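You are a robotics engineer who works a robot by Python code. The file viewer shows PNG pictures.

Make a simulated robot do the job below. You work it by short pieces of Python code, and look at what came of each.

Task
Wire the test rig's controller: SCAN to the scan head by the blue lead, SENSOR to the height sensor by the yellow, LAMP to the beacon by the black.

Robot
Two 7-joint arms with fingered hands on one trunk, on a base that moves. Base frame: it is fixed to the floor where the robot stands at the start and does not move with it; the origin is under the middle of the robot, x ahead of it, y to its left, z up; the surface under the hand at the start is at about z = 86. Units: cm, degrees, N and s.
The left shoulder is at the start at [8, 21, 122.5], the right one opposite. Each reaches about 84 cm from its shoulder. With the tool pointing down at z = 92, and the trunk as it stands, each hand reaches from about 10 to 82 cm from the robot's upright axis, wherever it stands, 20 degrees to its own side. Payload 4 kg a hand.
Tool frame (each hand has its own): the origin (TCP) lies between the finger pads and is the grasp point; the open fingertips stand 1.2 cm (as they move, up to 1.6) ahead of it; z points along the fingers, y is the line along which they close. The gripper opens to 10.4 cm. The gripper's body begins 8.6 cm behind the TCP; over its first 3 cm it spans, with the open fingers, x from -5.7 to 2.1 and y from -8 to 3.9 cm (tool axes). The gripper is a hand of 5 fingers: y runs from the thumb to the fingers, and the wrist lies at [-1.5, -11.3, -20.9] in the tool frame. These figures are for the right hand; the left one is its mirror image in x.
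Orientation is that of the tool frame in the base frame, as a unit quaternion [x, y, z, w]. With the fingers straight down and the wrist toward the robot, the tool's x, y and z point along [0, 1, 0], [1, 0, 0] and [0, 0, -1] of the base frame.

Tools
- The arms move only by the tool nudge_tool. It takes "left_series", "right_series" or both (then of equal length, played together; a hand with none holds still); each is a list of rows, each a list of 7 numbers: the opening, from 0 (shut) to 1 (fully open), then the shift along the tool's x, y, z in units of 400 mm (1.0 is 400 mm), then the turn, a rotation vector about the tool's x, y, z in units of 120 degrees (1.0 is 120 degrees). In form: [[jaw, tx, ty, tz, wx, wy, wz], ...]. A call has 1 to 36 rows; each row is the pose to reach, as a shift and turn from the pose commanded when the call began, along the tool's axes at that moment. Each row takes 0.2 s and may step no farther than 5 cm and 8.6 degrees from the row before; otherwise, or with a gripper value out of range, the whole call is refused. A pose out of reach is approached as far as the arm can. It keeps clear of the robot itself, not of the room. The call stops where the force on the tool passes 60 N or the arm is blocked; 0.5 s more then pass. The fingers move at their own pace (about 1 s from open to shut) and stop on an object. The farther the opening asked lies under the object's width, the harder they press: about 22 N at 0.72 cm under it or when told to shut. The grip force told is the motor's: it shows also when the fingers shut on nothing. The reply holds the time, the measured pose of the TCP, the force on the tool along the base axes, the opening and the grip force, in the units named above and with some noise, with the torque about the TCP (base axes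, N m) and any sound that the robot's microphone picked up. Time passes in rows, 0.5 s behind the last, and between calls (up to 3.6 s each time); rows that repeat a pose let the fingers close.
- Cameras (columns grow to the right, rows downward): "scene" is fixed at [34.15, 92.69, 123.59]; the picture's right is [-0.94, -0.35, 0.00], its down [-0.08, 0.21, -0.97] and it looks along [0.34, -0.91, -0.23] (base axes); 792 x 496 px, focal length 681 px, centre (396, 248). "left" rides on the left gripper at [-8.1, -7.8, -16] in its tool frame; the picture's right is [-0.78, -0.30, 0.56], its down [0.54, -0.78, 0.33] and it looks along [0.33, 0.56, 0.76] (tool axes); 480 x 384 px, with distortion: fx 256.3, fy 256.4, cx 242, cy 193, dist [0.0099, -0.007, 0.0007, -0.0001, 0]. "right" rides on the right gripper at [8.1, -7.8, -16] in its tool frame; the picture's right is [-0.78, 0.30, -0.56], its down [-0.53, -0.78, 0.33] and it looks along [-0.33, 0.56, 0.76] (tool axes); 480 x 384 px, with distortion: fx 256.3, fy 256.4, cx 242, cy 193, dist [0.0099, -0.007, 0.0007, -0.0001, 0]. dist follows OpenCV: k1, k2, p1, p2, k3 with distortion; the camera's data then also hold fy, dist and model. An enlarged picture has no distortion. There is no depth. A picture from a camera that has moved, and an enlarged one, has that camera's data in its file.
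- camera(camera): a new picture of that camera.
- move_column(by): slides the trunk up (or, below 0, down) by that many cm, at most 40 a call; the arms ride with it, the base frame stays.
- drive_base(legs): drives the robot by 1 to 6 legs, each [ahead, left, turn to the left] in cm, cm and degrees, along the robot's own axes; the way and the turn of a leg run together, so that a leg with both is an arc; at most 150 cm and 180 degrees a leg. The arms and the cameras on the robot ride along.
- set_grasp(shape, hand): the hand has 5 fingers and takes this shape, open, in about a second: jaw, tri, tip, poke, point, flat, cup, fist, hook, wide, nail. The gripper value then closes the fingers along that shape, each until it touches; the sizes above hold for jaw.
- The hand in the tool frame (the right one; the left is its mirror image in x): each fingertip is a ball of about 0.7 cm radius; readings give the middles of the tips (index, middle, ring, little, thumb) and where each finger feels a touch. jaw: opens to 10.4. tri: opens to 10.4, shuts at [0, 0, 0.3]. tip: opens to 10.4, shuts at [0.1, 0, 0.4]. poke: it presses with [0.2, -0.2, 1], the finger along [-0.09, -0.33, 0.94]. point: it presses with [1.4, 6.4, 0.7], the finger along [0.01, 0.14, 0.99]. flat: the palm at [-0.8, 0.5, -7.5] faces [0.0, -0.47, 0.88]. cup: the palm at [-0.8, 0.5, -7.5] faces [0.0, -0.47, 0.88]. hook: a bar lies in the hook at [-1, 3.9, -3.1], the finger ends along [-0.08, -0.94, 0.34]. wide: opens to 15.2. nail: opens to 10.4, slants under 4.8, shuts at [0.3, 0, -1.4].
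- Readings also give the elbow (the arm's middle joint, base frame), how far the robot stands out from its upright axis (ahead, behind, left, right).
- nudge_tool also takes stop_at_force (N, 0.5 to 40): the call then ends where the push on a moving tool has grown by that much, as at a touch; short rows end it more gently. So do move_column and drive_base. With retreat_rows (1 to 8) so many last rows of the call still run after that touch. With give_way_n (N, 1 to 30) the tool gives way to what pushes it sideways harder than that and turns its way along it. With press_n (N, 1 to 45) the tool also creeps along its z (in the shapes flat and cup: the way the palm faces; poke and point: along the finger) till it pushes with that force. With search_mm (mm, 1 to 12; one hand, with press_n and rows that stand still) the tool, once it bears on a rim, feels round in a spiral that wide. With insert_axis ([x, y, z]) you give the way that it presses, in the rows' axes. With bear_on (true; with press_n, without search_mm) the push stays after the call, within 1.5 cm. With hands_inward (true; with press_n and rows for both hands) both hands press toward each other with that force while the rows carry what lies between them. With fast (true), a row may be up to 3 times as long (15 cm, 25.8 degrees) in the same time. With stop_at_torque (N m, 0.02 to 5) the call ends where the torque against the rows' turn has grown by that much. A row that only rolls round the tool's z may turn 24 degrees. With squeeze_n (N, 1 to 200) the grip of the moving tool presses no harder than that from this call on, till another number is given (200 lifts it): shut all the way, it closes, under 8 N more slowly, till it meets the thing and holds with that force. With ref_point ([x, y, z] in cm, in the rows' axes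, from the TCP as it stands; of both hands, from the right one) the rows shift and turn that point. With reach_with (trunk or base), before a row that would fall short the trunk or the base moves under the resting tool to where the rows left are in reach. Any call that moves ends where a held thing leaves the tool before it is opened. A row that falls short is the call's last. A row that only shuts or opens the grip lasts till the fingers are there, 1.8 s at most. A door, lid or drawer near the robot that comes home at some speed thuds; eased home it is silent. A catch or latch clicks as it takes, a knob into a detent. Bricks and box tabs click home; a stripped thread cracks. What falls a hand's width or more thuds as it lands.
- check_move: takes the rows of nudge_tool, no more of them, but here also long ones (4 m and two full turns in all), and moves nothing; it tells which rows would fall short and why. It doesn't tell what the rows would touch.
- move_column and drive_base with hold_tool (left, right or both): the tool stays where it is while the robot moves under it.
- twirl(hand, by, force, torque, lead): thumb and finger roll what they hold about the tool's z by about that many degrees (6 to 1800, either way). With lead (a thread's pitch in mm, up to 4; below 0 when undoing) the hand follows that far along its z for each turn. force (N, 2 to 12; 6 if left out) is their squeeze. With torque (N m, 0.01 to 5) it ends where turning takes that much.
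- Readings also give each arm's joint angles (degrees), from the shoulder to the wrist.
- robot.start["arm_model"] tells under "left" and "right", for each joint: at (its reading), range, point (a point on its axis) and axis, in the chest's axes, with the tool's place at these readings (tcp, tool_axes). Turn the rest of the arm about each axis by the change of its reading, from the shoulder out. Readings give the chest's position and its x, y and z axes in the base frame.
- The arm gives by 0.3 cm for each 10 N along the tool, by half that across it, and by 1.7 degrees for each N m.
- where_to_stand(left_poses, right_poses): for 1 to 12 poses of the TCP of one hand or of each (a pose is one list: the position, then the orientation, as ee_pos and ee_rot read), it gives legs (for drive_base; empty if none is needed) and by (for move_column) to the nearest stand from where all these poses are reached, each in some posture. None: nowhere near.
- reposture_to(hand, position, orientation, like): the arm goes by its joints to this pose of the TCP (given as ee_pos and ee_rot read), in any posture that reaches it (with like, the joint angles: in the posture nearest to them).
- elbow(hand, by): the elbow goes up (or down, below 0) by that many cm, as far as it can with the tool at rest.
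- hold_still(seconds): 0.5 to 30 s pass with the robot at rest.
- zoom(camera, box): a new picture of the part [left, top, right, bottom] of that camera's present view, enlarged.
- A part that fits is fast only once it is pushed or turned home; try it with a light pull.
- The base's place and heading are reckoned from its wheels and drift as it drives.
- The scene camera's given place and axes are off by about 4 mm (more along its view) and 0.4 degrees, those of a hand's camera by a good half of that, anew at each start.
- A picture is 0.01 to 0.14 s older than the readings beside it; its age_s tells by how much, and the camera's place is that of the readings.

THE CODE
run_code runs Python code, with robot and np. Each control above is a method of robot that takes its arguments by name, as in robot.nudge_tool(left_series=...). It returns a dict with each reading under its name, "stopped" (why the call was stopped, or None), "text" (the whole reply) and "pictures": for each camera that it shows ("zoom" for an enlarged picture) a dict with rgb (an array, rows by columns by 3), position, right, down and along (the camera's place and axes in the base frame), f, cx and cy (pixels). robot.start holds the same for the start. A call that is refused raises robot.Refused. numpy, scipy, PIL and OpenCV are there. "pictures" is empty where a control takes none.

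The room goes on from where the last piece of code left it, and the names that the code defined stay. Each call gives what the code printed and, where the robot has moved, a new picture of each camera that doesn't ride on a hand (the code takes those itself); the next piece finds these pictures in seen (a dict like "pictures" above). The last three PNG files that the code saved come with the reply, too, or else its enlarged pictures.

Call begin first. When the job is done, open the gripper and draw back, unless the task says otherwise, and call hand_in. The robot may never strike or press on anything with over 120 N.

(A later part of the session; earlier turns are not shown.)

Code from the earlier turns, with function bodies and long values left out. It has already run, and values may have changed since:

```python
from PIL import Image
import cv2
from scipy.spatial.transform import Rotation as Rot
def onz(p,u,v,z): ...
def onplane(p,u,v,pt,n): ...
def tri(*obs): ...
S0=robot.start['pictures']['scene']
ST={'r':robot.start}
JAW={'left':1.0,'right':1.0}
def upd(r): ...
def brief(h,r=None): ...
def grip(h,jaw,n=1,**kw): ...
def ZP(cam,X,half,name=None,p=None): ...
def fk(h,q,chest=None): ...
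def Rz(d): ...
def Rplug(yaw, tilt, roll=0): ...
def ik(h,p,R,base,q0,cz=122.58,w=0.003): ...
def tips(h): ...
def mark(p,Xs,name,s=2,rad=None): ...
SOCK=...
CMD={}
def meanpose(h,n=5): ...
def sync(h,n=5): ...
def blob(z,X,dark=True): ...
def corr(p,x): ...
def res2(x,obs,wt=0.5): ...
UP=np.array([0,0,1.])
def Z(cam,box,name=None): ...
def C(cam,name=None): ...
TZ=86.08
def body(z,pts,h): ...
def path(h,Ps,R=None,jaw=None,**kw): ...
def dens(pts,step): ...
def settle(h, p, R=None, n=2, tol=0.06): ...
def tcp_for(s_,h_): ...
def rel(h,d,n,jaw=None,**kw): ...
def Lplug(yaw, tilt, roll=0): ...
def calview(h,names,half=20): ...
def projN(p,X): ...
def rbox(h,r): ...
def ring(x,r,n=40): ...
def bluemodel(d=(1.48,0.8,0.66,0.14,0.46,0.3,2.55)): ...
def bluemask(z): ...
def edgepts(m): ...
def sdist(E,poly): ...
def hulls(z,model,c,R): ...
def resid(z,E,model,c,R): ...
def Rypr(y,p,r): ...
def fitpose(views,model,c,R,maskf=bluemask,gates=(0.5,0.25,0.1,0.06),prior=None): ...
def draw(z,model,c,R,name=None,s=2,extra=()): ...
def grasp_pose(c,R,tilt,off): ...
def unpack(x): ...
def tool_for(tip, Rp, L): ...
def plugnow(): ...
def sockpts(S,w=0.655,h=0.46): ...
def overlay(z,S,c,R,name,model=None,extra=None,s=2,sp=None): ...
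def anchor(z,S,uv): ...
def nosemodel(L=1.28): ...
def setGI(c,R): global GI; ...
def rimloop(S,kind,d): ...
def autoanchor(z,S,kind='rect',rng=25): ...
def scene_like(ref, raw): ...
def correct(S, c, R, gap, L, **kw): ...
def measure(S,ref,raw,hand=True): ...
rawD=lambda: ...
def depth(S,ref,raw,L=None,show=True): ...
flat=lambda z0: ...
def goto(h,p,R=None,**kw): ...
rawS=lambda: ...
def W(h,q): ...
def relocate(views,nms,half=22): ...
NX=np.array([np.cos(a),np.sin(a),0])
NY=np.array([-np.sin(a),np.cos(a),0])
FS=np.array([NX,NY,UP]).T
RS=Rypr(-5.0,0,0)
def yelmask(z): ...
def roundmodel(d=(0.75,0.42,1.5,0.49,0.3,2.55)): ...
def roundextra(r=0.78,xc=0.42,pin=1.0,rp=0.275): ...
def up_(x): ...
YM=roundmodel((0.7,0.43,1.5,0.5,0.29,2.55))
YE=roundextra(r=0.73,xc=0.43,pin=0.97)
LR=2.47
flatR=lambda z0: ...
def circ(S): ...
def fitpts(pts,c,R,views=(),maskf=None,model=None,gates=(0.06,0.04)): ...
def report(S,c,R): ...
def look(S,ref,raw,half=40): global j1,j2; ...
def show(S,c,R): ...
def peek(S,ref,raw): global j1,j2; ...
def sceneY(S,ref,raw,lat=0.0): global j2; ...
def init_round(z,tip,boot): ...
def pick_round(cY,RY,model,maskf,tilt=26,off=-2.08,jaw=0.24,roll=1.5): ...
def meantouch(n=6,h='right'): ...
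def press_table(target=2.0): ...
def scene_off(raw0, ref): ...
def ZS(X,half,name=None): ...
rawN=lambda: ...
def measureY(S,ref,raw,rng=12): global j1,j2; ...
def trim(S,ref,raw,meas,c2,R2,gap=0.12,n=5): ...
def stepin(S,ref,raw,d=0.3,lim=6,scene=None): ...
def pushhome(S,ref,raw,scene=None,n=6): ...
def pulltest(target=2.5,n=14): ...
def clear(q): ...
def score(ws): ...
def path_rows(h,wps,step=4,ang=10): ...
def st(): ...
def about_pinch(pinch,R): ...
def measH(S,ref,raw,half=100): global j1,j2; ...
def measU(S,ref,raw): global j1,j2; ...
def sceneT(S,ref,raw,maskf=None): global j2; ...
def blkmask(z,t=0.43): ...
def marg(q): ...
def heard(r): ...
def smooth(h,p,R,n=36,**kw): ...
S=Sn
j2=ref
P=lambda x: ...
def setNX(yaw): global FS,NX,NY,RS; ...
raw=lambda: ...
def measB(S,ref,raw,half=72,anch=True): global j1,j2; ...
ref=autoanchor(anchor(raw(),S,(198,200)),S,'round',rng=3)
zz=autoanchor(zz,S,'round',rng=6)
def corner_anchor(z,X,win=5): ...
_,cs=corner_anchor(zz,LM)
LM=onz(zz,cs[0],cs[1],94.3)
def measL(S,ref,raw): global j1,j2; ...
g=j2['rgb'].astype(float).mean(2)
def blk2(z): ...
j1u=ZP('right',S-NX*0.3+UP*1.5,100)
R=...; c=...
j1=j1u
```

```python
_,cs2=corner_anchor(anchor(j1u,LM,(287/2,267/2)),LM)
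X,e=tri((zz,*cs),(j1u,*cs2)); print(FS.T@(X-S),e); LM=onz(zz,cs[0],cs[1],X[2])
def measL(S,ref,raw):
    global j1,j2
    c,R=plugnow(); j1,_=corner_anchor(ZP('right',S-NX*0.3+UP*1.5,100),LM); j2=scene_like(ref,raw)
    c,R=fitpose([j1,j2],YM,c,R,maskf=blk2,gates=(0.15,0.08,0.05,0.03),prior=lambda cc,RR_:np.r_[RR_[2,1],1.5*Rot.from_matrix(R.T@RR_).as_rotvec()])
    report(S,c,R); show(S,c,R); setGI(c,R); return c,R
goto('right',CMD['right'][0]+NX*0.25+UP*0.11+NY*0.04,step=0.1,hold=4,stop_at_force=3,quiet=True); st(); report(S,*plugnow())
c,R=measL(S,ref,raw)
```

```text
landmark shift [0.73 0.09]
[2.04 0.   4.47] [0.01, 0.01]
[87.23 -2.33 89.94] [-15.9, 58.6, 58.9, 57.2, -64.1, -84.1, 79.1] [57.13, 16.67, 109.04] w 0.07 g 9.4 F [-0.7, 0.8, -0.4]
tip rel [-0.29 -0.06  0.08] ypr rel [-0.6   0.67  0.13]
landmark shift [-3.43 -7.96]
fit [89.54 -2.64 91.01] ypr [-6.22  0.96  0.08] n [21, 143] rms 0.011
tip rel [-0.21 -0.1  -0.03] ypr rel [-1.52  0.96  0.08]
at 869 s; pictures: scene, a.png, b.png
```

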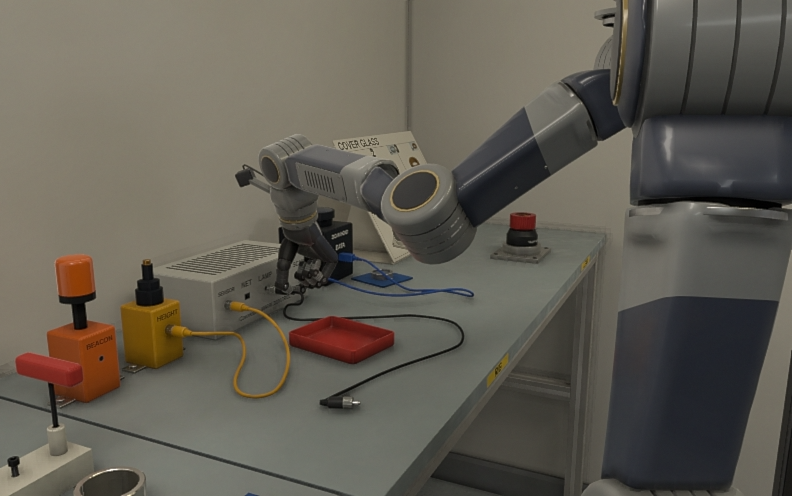

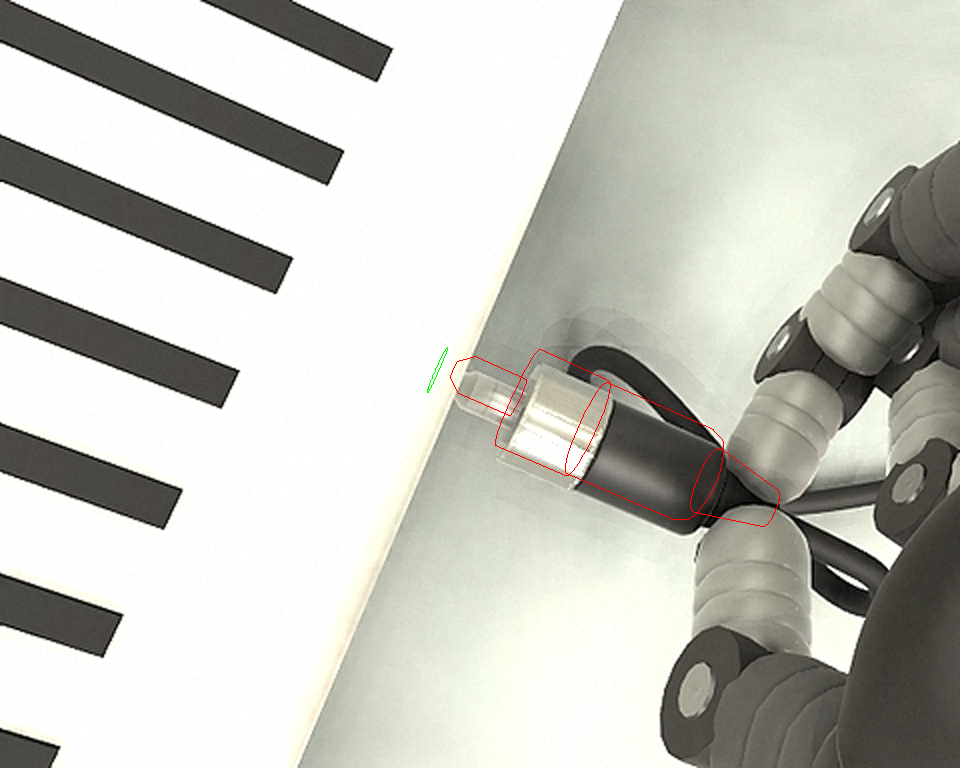

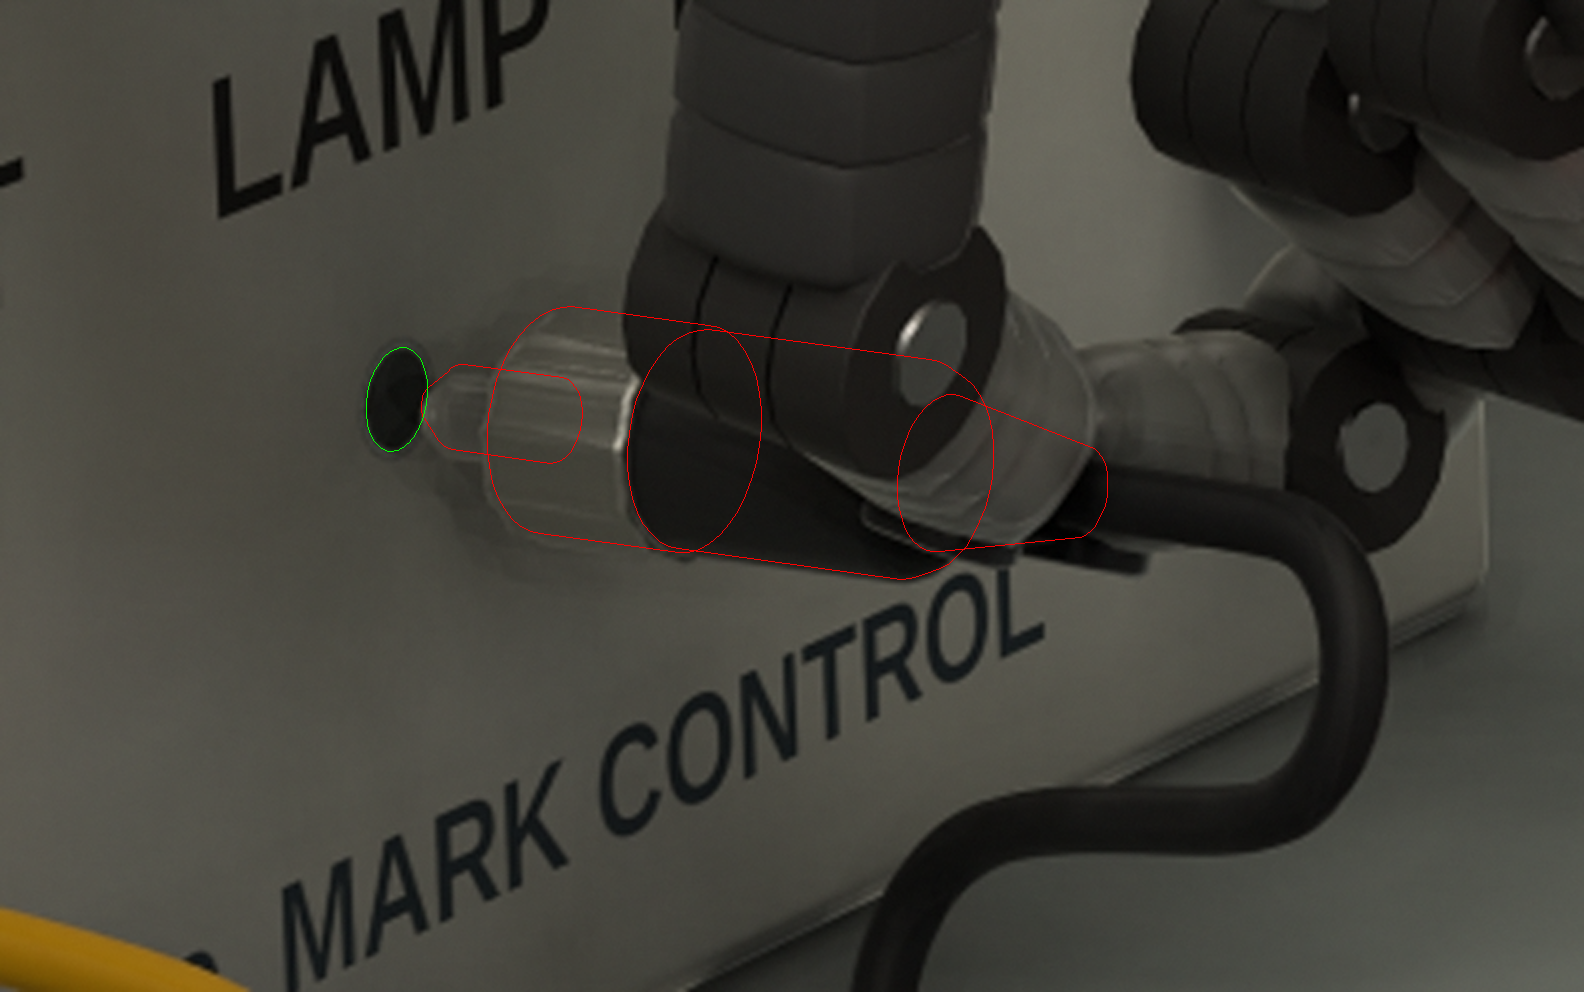

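```python
def latchk(z,corner,pins,zt_):
    L0=onz(zz,cs[0],cs[1],zt_); L=onz(z,corner[0]/2,corner[1]/2,zt_)
    return [round(float((onz(z,u/2,v/2,91.0)-L)@NY+(L0-S)@NY),3) for u,v in pins]
for zt_ in (95.0,95.47): print(zt_,'now',latchk(j1,(293,257),[(457,387),(517,412),(594,444)],zt_),'before',latchk(j1u,(287.5,267),[(478,393),(542,418),(620,448)],zt_))
print(projN(j1,LM[None])*2)
```

```text
95.0 now [0.12, 0.128, 0.138] before [-0.054, -0.069, -0.093]
95.47 now [0.123, 0.131, 0.14] before [-0.049, -0.064, -0.088]
[[293.88 258.17]]
at 869 s; pictures: none, as the robot has not moved
```

```python
goto('right',CMD['right'][0]-NY*0.07+UP*0.01,hold=3,quiet=True)
z=ZP('right',S-NX*0.3+UP*1.5,100); Image.fromarray(cv2.resize(z['rgb'],None,fx=2,fy=2,interpolation=cv2.INTER_CUBIC)).save('c.png')
setGI(S+NX*(-0.28-LR),RS)
sceneK=lambda S,ref,raw: sceneT(S,ref,raw,maskf=blk2)
for i in range(2):
    (c,R),r=stepin(S,ref,raw,d=0.28,lim=4,scene=sceneK)
    if r['stopped']: break
j1=ZP('right',S-NX*0.3+UP*1.5,100); show(S,c,R)
```

```text
F [0.07, -0.24, -0.25] [0.5, 0.4, -1.2] touch [[0.42, 0.09, -1.19], [0.38, -0.63, -1.18]] w 0.07 g 8.5 None
fit [89.69 -2.62 91.14] ypr [-4.7   0.11  0.05] n [138] rms 0.01
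tip rel [-0.06 -0.    0.13] ypr rel [-0.    0.11  0.05]
F [-1.81, 0.31, -0.12] [-2.2, 0.0, -0.7] touch [[0.34, 0.07, -1.25], [0.44, -0.63, -1.08]] w 0.07 g 8.7 None
fit [89.92 -2.64 91.08] ypr [-4.7  -2.02 -0.18] n [120] rms 0.014
tip rel [0.17 0.   0.17] ypr rel [ 0.   -2.02 -0.18]
at 873 s; pictures: scene, c.png, a.png, b.png
```

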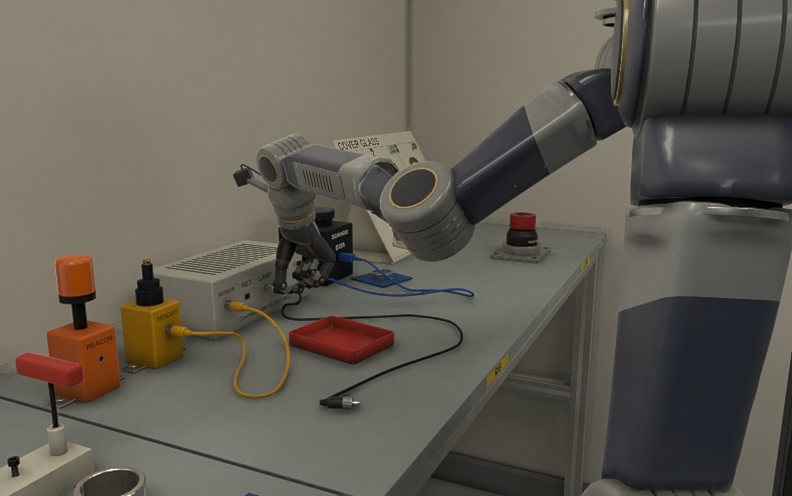

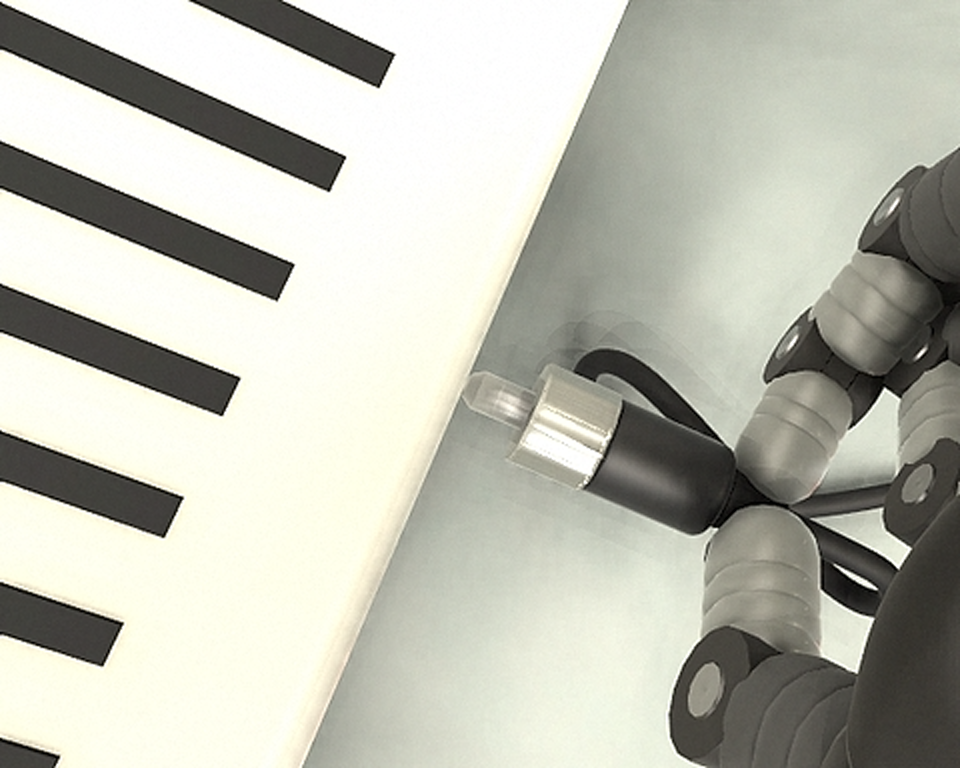

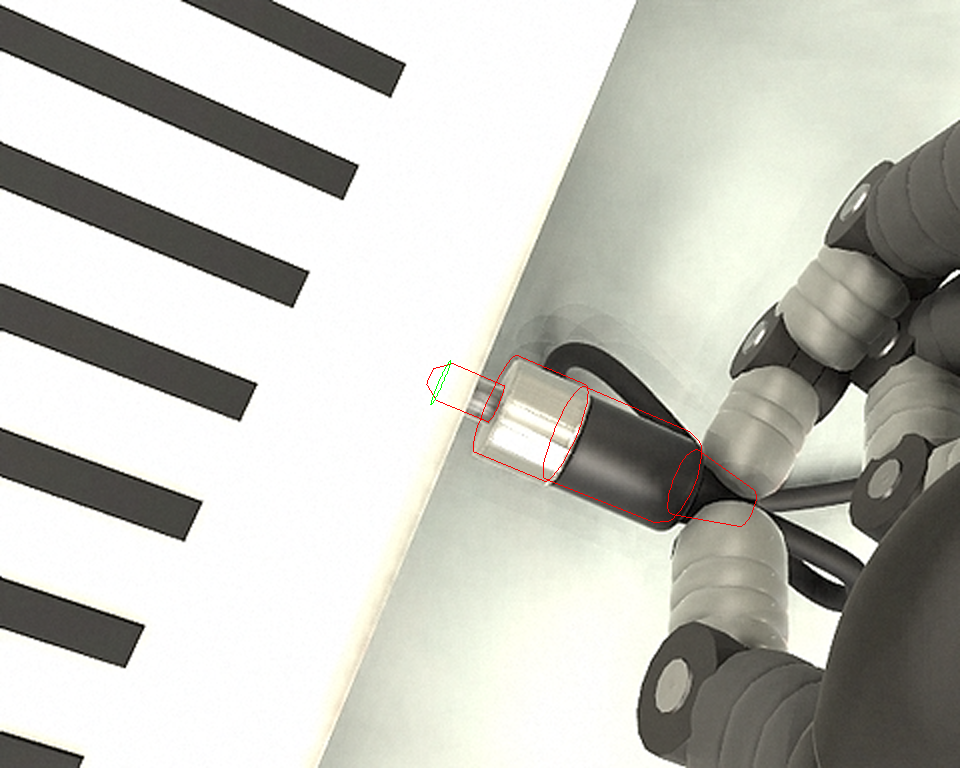

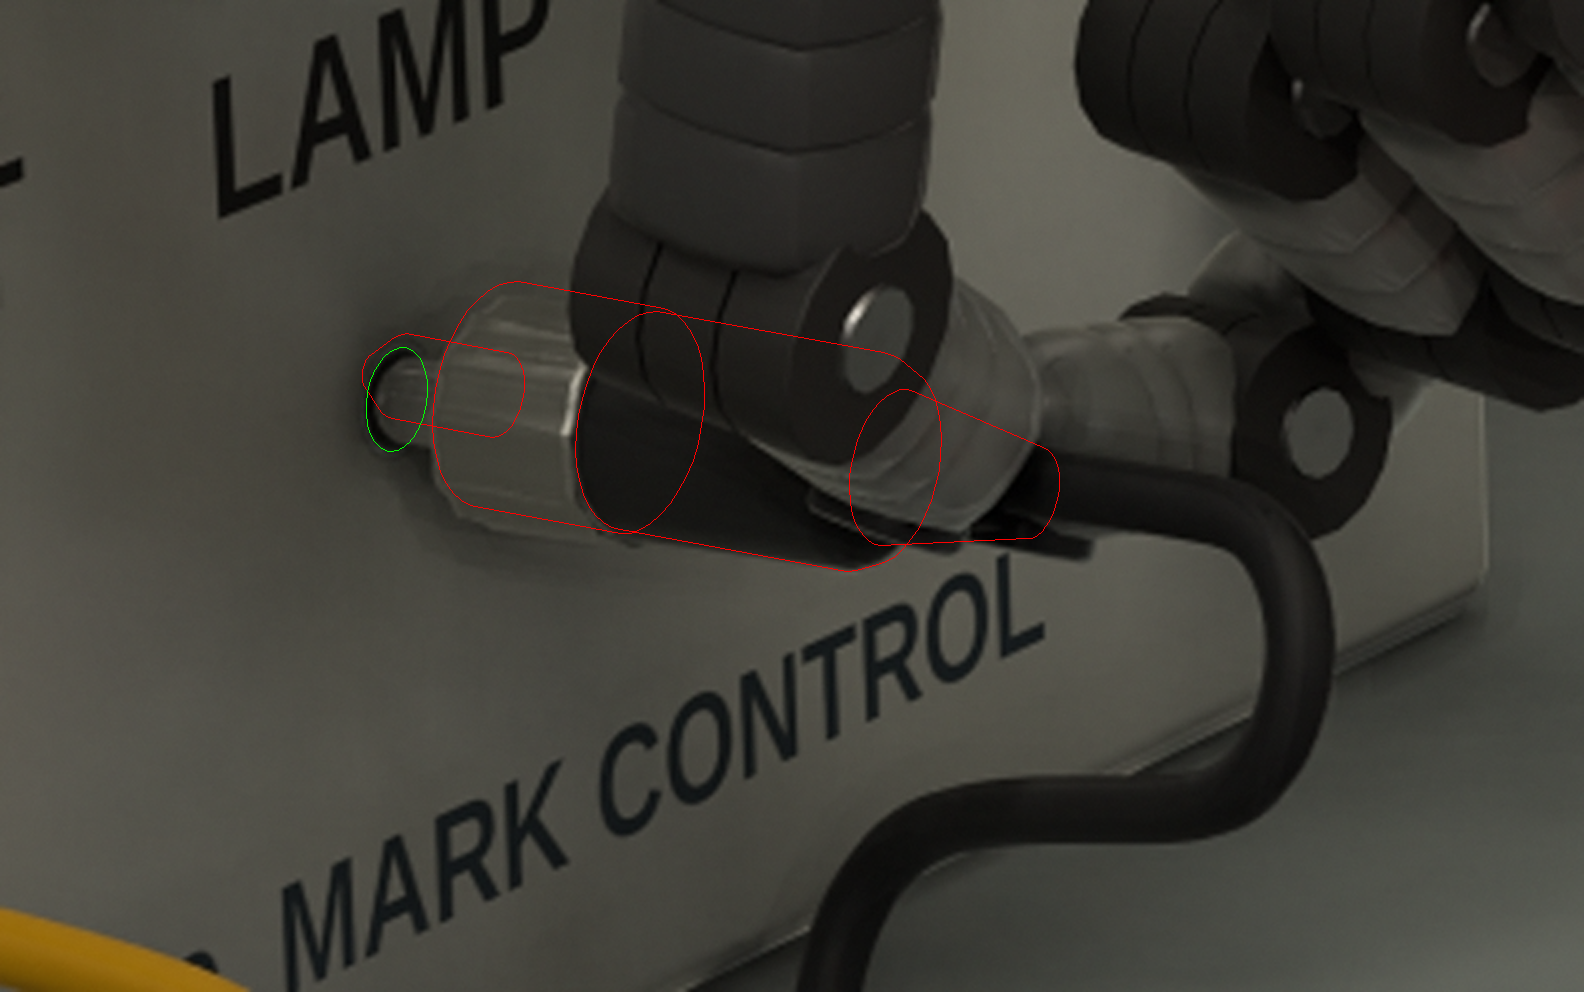

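```python
def sceneK(S,ref,raw):
    global j2
    c,R=plugnow(); j2=scene_like(ref,raw); d0=(c+R[:,0]*LR-S)@NX
    c=S+NX*(d0-LR); R=RS.copy()
    c,R=fitpose([j2],YM,c,R,maskf=blk2,gates=(0.2,0.1,0.05,0.03),prior=lambda cc,RR_:np.r_[RR_[2,1],30*((cc-S)@NY),60*RR_[:,0]@NY,10*(cc+RR_[:,0]*LR-S)[2]]); report(S,c,R); setGI(c,R); return c,R
def push(n,scene):
    for i in range(n):
        (c,R),r=stepin(S,ref,raw,d=0.3,lim=7,scene=scene); snd=[l for l in r['text'].split('\n') if 'heard' in l]; print(snd)
        d=(c+R[:,0]*LR-S)@NX; f=-np.array(ST['r']['right_wrist_force'])@NX; pit=np.degrees(np.arcsin(R[2,0]))
        if snd or r['stopped'] or f>16 or abs(pit)>5 or d>0.97: break
    return c,R
c,R=push(2,sceneK); j1=ZP('right',S-NX*0.3+UP*1.5,100); show(S,c,R)
```

```text
F [-3.97, 0.44, -0.64] [-4.7, 0.1, 0.0] touch [[0.5, 0.15, -0.98], [0.37, -0.63, -1.01]] w 0.02 g 20.3 None
fit [90.05 -2.65 91.1 ] ypr [-4.7   1.72 -0.07] n [145] rms 0.023
tip rel [ 0.3  -0.    0.02] ypr rel [-0.    1.72 -0.07]
[]
  ERR [-0.54 -0.05 -0.35] 0.3
F [-7.19, -0.09, -1.1] [-7.6, 0.6, -0.7] touch [[0.46, 0.1, -1.11], [0.44, -0.59, -1.01]] w 0.02 g 19.4 None
fit [90.12 -2.65 91.08] ypr [ -4.7    0.6  -11.69] n [144] rms 0.048
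tip rel [ 0.38 -0.    0.05] ypr rel [ -0.     0.6  -11.69]
[]
at 876 s; pictures: scene, a.png, b.png
```

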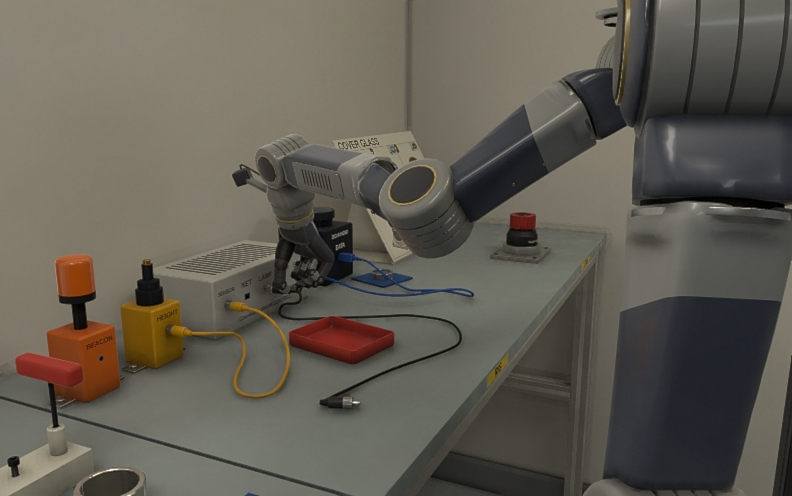

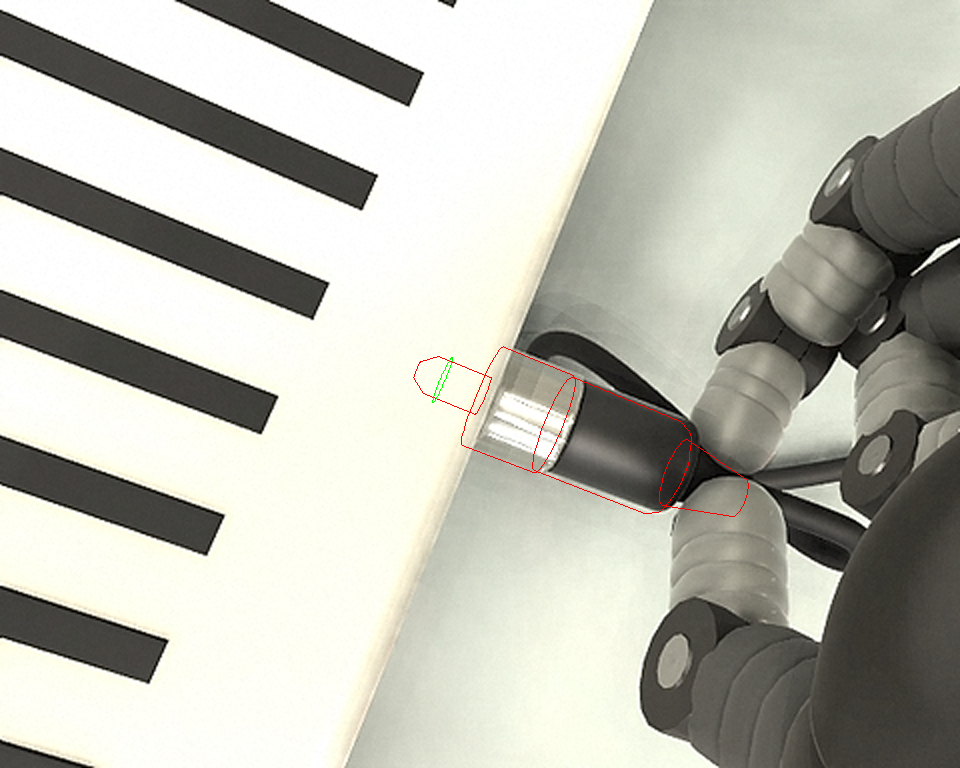

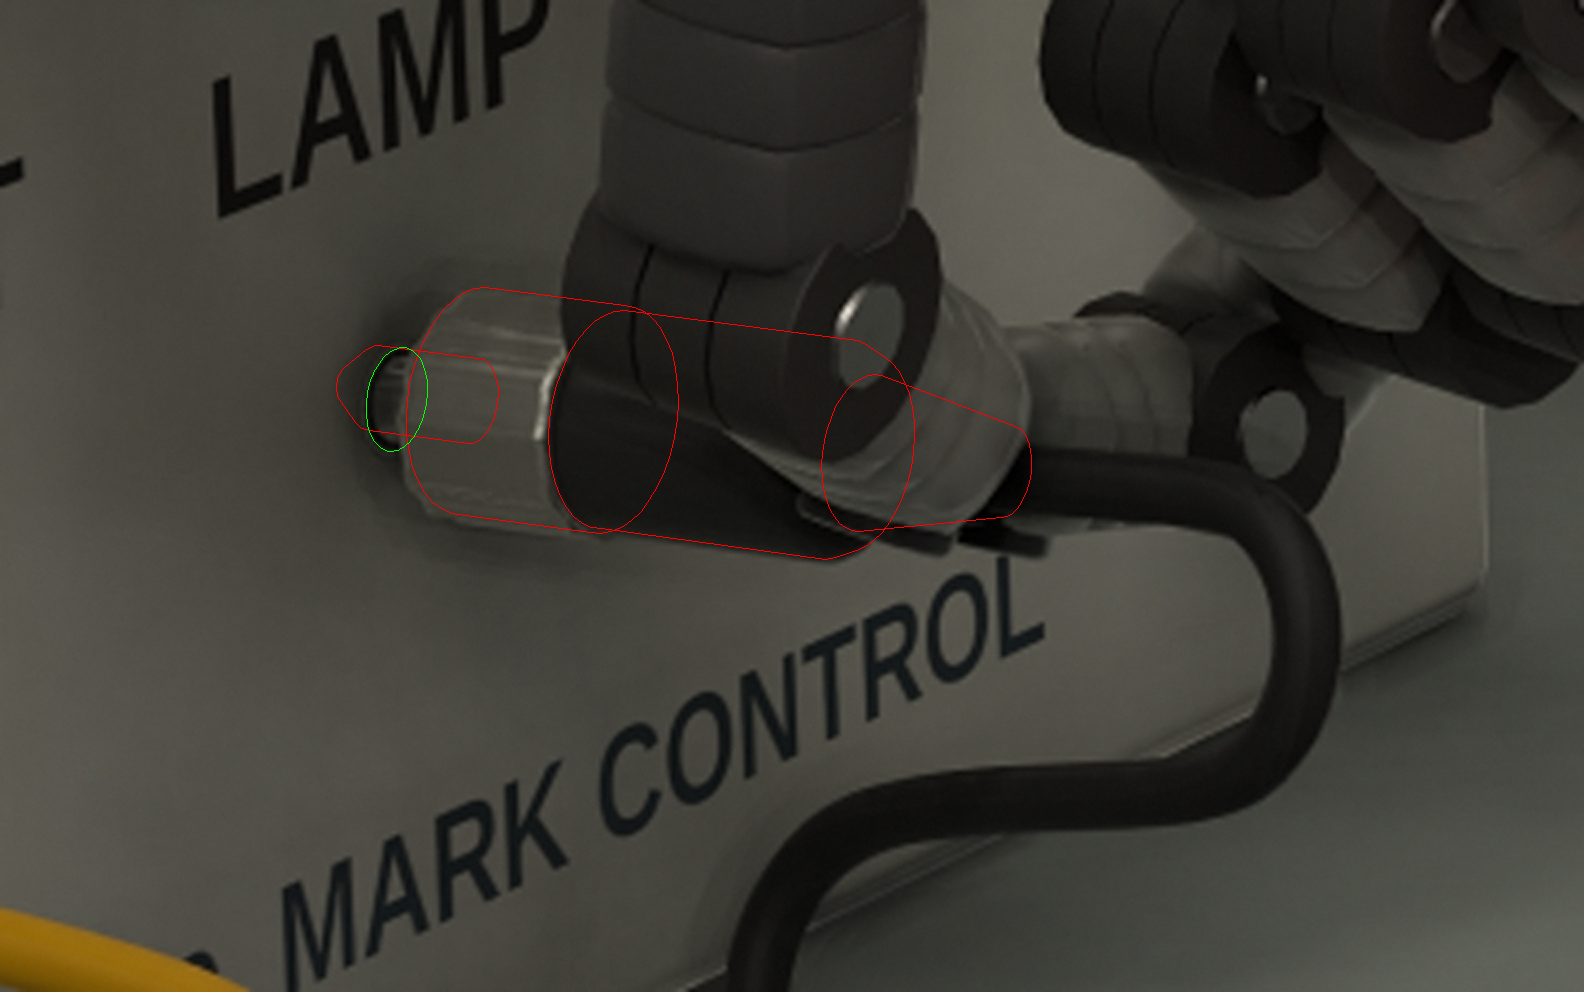

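```python
c,R=push(4,sceneK); j1=ZP('right',S-NX*0.3+UP*1.5,100); show(S,c,R)
```

```text
ERR [-0.56 -0.09 -0.34] 0.4
F [-11.32, 0.26, -0.95] [-11.5, 0.5, -0.5] touch [[0.52, 0.09, -1.04], [0.23, -0.56, -1.01]] w 0.02 g 19.9 None
fit [90.25 -2.66 91.03] ypr [-4.7   0.09 -1.61] n [144] rms 0.027
tip rel [ 0.51 -0.    0.03] ypr rel [-0.    0.09 -1.61]
[]
  ERR [-0.61 -0.16 -0.25] 0.4
['heard: snap']
F [-9.38, -0.17, -0.9] [-9.1, -0.2, -1.8] touch [[0.53, 0.09, -0.97], [0.3, -0.46, -0.99]] w 0.02 g 19.5 None
fit [90.57 -2.69 91.07] ypr [-4.7   0.74 -2.77] n [141] rms 0.03
tip rel [ 0.83 -0.    0.03] ypr rel [-0.    0.74 -2.77]
['heard: snap']
at 879 s; pictures: scene, a.png, b.png
```

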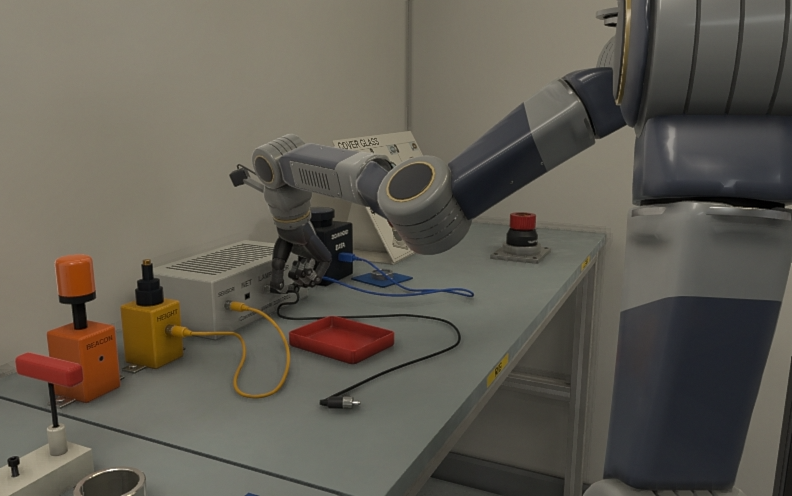

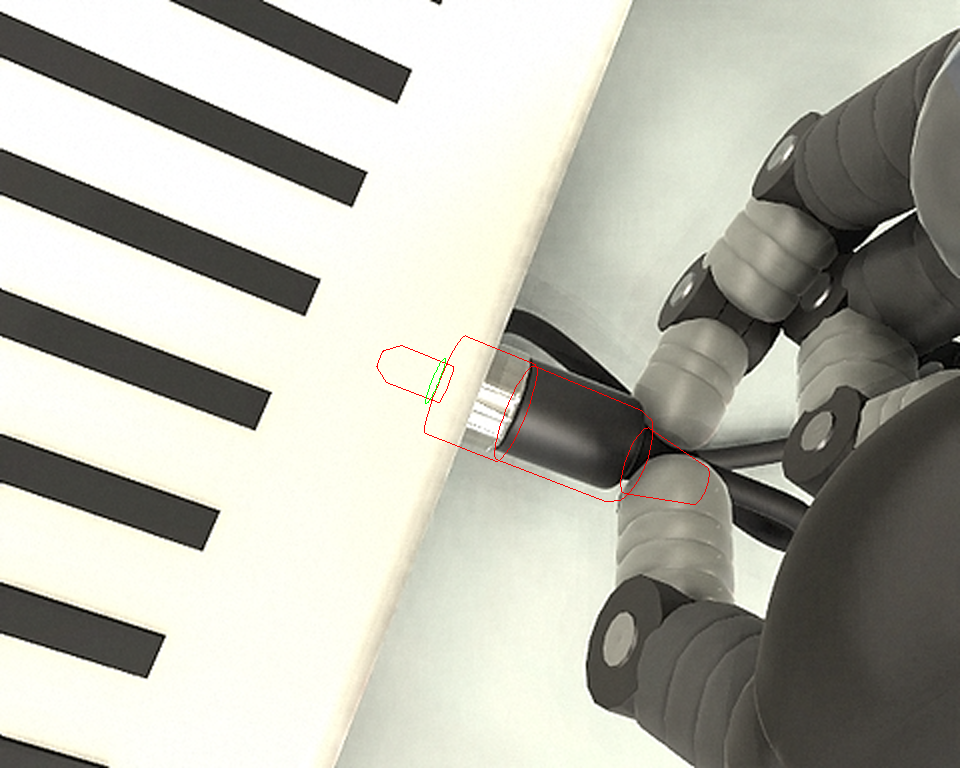

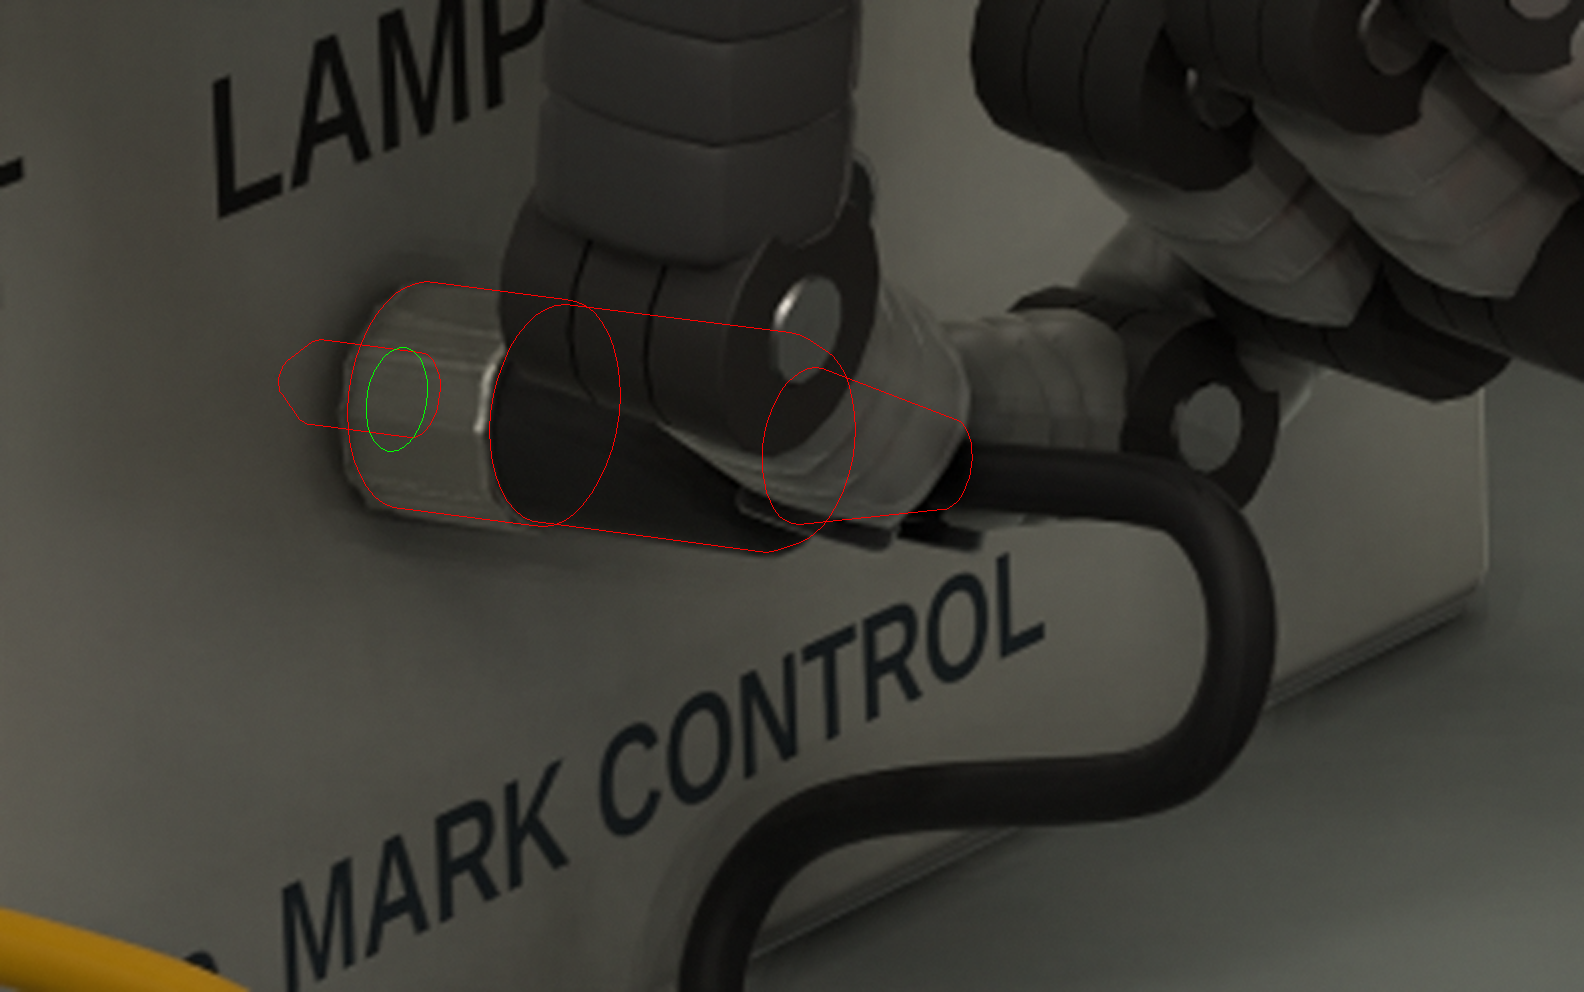

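```python
for i in range(3):
    (c,R),r=stepin(S,ref,raw,d=0.17,lim=7,scene=sceneK); heard(r)
    if -np.array(ST['r']['right_mean force'])@NX>13: break
f=pulltest(2.5,18); c,R=sceneK(S,ref,raw)
goto('right',CMD['right'][0]+NX*0.15,hold=2,quiet=True); print(ST['r']['right_mean force'])
grip('right',0.25,2); brief('right')
Rt=CMD['right'][1]
goto('right',CMD['right'][0]-Rt[:,2]*3-NX*1.5,step=0.5,quiet=True,stop_at_force=4); goto('right',CMD['right'][0]-NX*8+UP*4,step=1.5,hold=2,quiet=True); st()
j2=scene_like(ref,raw); overlay(j2,S,S+NX*(0.97-LR),RS,'b.png',YM,YE,s=1,sp=circ(S)); p=C('right','a.png'); ZP('right',S-NX*1.5,50,'c.png',p=p);
```

```text
ERR [-0.64 -0.11 -0.27] 0.4
F [-11.55, 0.68, -0.84] [-12.2, 1.3, -1.0] touch [[0.51, 0.06, -1.02], [0.35, -0.57, -1.02]] w 0.02 g 20.4 None
fit [90.63 -2.7  91.05] ypr [-4.7   0.47 -2.59] n [144] rms 0.029
tip rel [ 0.89 -0.    0.03] ypr rel [-0.    0.47 -2.59]
  ERR [-0.79 -0.08 -0.27] 0.4
F [-15.12, 1.18, -1.01] [-15.5, 1.1, -1.0] touch [[0.46, 0.14, -0.97], [0.27, -0.52, -1.04]] w 0.02 g 19.5 None
fit [90.65 -2.7  91.04] ypr [-4.7   0.21 -2.42] n [143] rms 0.03
tip rel [ 0.91 -0.    0.03] ypr rel [-0.    0.21 -2.42]
[(-12.5, 88.45), (-10.6, 88.45), (-7.3, 88.44), (-4.6, 88.43), (-2.5, 88.41), (-0.5, 88.38), (2.5, 88.33), (3.9, 88.28)]
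fit [90.45 -2.68 91.07] ypr [ -4.7    1.17 -12.04] n [91] rms 0.03
tip rel [ 0.7  -0.    0.02] ypr rel [ -0.     1.17 -12.04]
[2.33, -1.04, -1.59]
right pos [88.34, -2.48, 90.05] F [-0.6, -0.9, 0.2] M [-0.01, 0.01, 0.01] w 2.63 g 0.1 stop: None
[78.39 -2.44 96.81] [-27.3, 55.5, 61.3, 87.2, -64.8, -96.5, 63.1] [53.76, 20.55, 107.83] w 2.63 g 0.1 F [0.2, -0.1, 0.4]
at 894 s; pictures: scene, b.png, a.png, c.png
```

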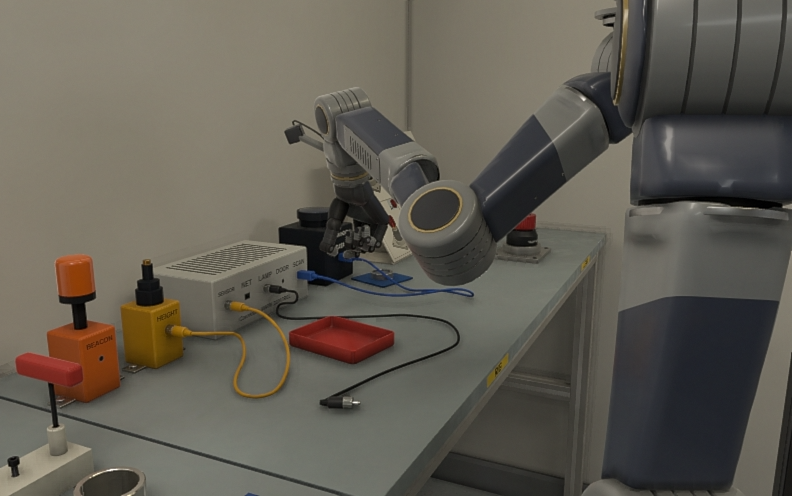

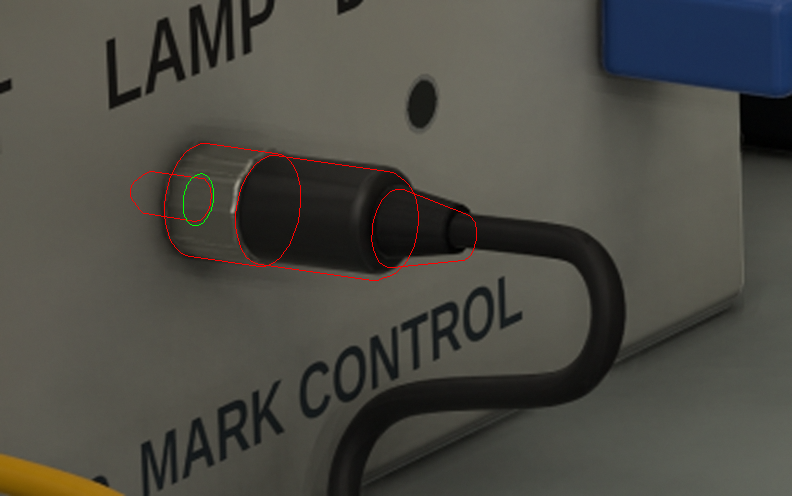

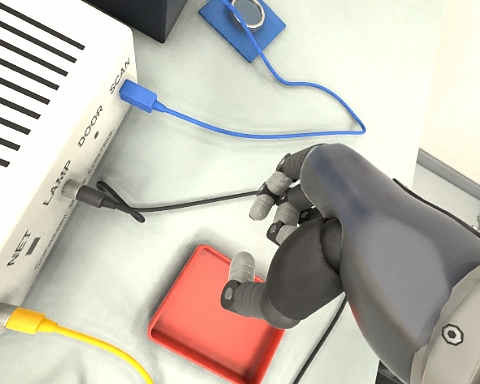

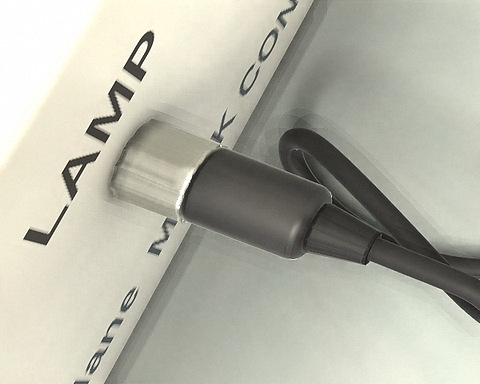

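```python
SOCK['BEACON']=SOCK['BEACON']+[-0.17,0.3,0]
w=[((74,12,103),Rplug(15,25)),((70,24,106),Rplug(50,50))]
r=robot.check_move(right_series=path_rows('right',w,2.5,6)); print(r['text'].split('\n')[0][:300])
for k in w: goto('right',*k,step=2.5,ang=6,hold=2,quiet=True); st()
pv=C('right','a.png'); Z('scene',[0,235,200,420],'b.png')
Sb=SOCK['BEACON']; print('lamp top',onplane(S0,74,258,Sb+NX*3,NX),'hole',onplane(S0,101,358,Sb,NX))
```

```text
every row is in reach
[ 73.74  12.23 102.98] [-64.2, 37.1, 51.9, 111.5, -66.5, -94.5, 69.8] [38.68, 22.43, 100.84] w 2.63 g 0.0 F [0.8, 0.4, 0.4]
[ 69.91  23.96 105.82] [-85.8, 8.1, 56.3, 130.9, -29.3, -78.9, 79.4] [32.91, 8.81, 95.81] w 2.63 g 0.1 F [0.3, 0.0, -0.6]
lamp top [ 98.    31.42 103.95] hole [95.02 31.83 91.7 ]
at 899 s; pictures: scene, a.png, b.png
```

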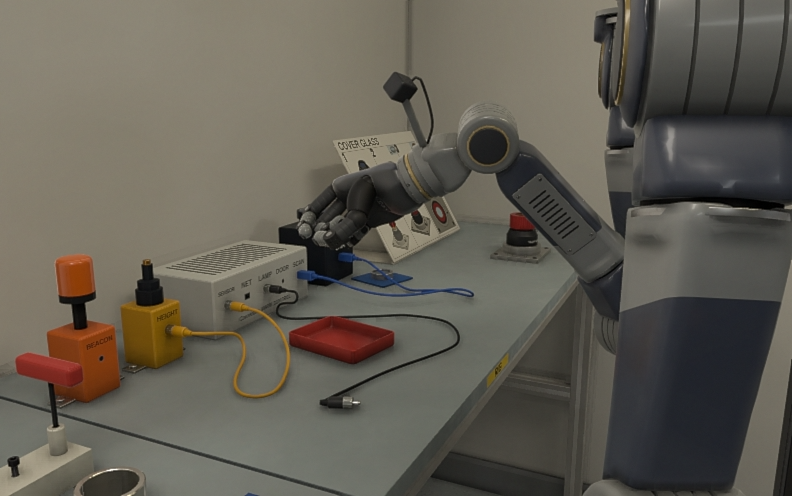

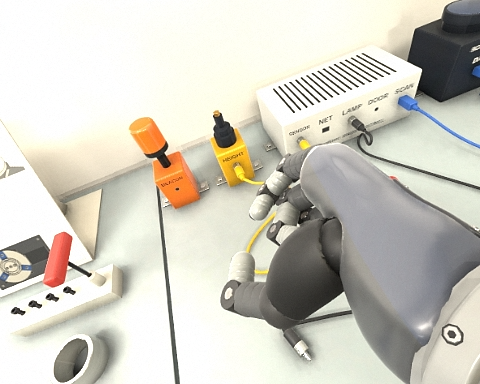

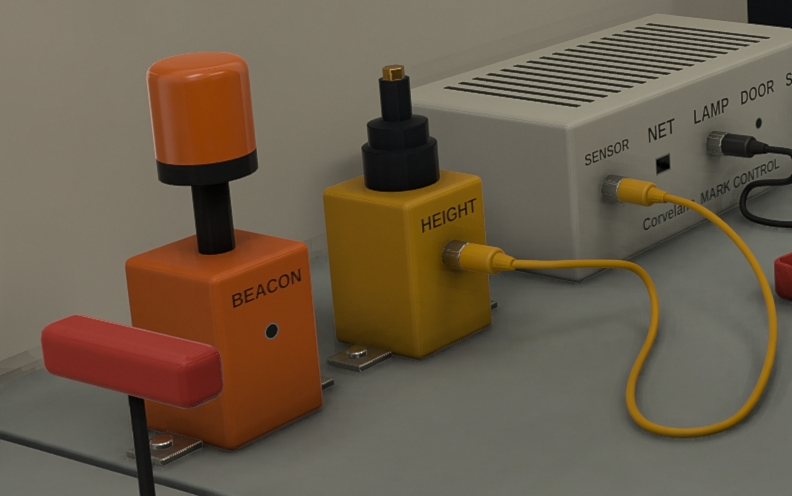

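```python
print('sign corner',onz(pv,97,257,TZ),'sign top edge rays',[onz(pv,0,122,z_) for z_ in (100,105,110)])
print('T',tri((pv,62,235),(S0,20,358)),tri((pv,52,284),(S0,78,372)))
print('plug',onz(pv,309,360,TZ+.7),onz(pv,283,328,TZ+.7))
r=upd(robot.elbow(hand='right',by=6)); sync('right'); st()
for base in ((24.6,25.8,5.8),(25,33,8),(25,33,12),(25,38,12),(24,38,20)):
    out=[]
    for pos,R_,q0 in (((91.3,30.9,90),Rplug(-9,5,10),[-26,70,60,40,-78,-95,100]),((68,27,85.5),Rplug(60,18),[-60,30,60,110,-30,-80,60])):
        q,e,el=ik('right',pos,R_,base,np.array(q0,float),cz=123); out+= [q.round(0),round(e,1)]
    print(base,*out)
```

```text
sign corner [92.97 49.92 86.08] sign top edge rays [array([136.18,  66.92, 100.  ]), array([118.94,  57.25, 105.  ]), array([101.7 ,  47.58, 110.  ])]
T (array([89.37, 47.18, 97.96]), [0.5, 0.5]) (array([81.78, 47.6 , 97.88]), [0.45, 0.45])
plug [63.85 23.21 86.78] [67.99 24.36 86.78]
[ 69.88  24.   105.8 ] [-104.8, 19.6, 80.5, 130.9, -32.3, -72.6, 68.6] [29.14, 14.48, 96.91] w 2.63 g 0.1 F [-0.8, 0.6, 0.4]
(24.6, 25.8, 5.8) [-26.  80.  62.   2. -85. -91. 132.] 4.0 [-53.   5.  14. 105. -32. -83.  77.] 0.0
(25, 33, 8) [-18.  79.  48.   2. -73. -92. 127.] 0.4 [-42.  -7.  15. 115. -25. -78.  70.] 0.0
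(25, 33, 12) [-21.  76.  63.  16. -86. -93. 120.] 0.0 [-39. -10.  14. 118. -25. -78.  72.] 0.0
(25, 38, 12) [-23.  74.  70.  30. -92. -89. 109.] 0.0 [-34. -16.  20. 121. -18. -73.  65.] 0.0
(24, 38, 20) [-19.  72.  74.  41. -94. -87. 103.] 0.0 [-25. -22.  20. 124. -16. -71.  65.] 0.0
at 902 s; pictures: scene
```

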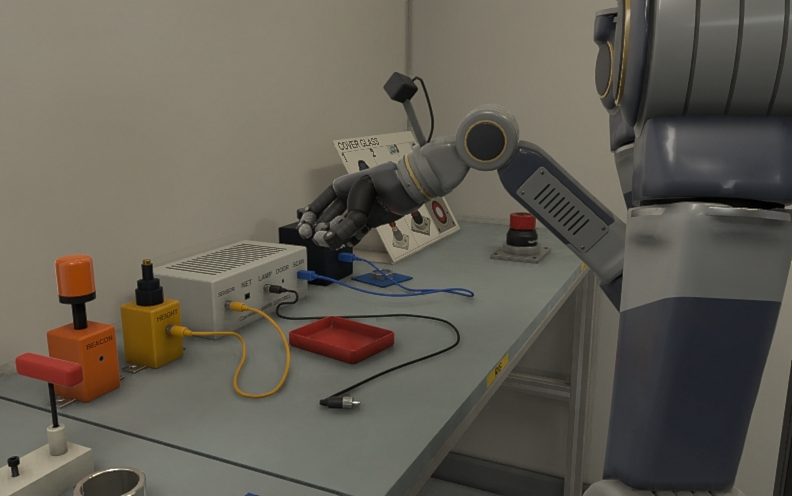

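```python
goto('right',(74,16,103),Rplug(15,22),step=2.5,ang=6,quiet=True); st()
r=upd(robot.set_grasp(shape='poke',hand='right')); JAW['right']=1; print(r['right_fingertips'])
TIPP=np.array(r['right_fingertips'][0]); RP=Rplug(15,15)
tg=np.array([65.4,21.5,TZ+4])-RP@TIPP
r=robot.check_move(right_series=path_rows('right',[(tg,RP),(tg-3*UP,RP),(tg+[-1,4,-3],RP),(tg+[3,6.5,-3],RP)],2.5,6)); print(r['text'].split('\n')[0][:300])
goto('right',tg,RP,step=2,ang=5,hold=3,quiet=True); st(); print(tips('right')-[0,0,TZ])
z=ZP('right',np.array([66,24,86.8]),80); Image.fromarray(cv2.resize(z['rgb'],None,fx=2,fy=2,interpolation=cv2.INTER_CUBIC)).save('a.png'); Z('scene',[280,340,420,428],'b.png');
```

```text
[ 74.15  15.77 103.15] [-71.8, 48.5, 59.7, 104.8, -78.3, -89.5, 70.9] [37.39, 27.64, 105.11] w 2.63 g 0.1 F [-0.1, 0.2, 0.1]
[[0.23, 0.53, 0.36], [-0.86, -0.34, -4.48], [-2.52, -0.73, -4.9], [-3.82, -0.94, -5.45], [1.06, 0.11, -3.9]]
every row is in reach
[65.04 21.97 90.47] [-97.7, 32.4, 71.9, 98.7, -71.5, -96.7, 96.1] [28.67, 20.42, 99.92] w 0.0 g 0.0 F [0.1, -0.4, -0.2]
[[65.33 21.93  4.16]
 [62.93 21.74  8.72]
 [61.07 21.68  9.  ]
 [59.77 21.6   9.35]
 [64.48 22.18  8.53]]
at 909 s; pictures: scene, a.png, b.png
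```

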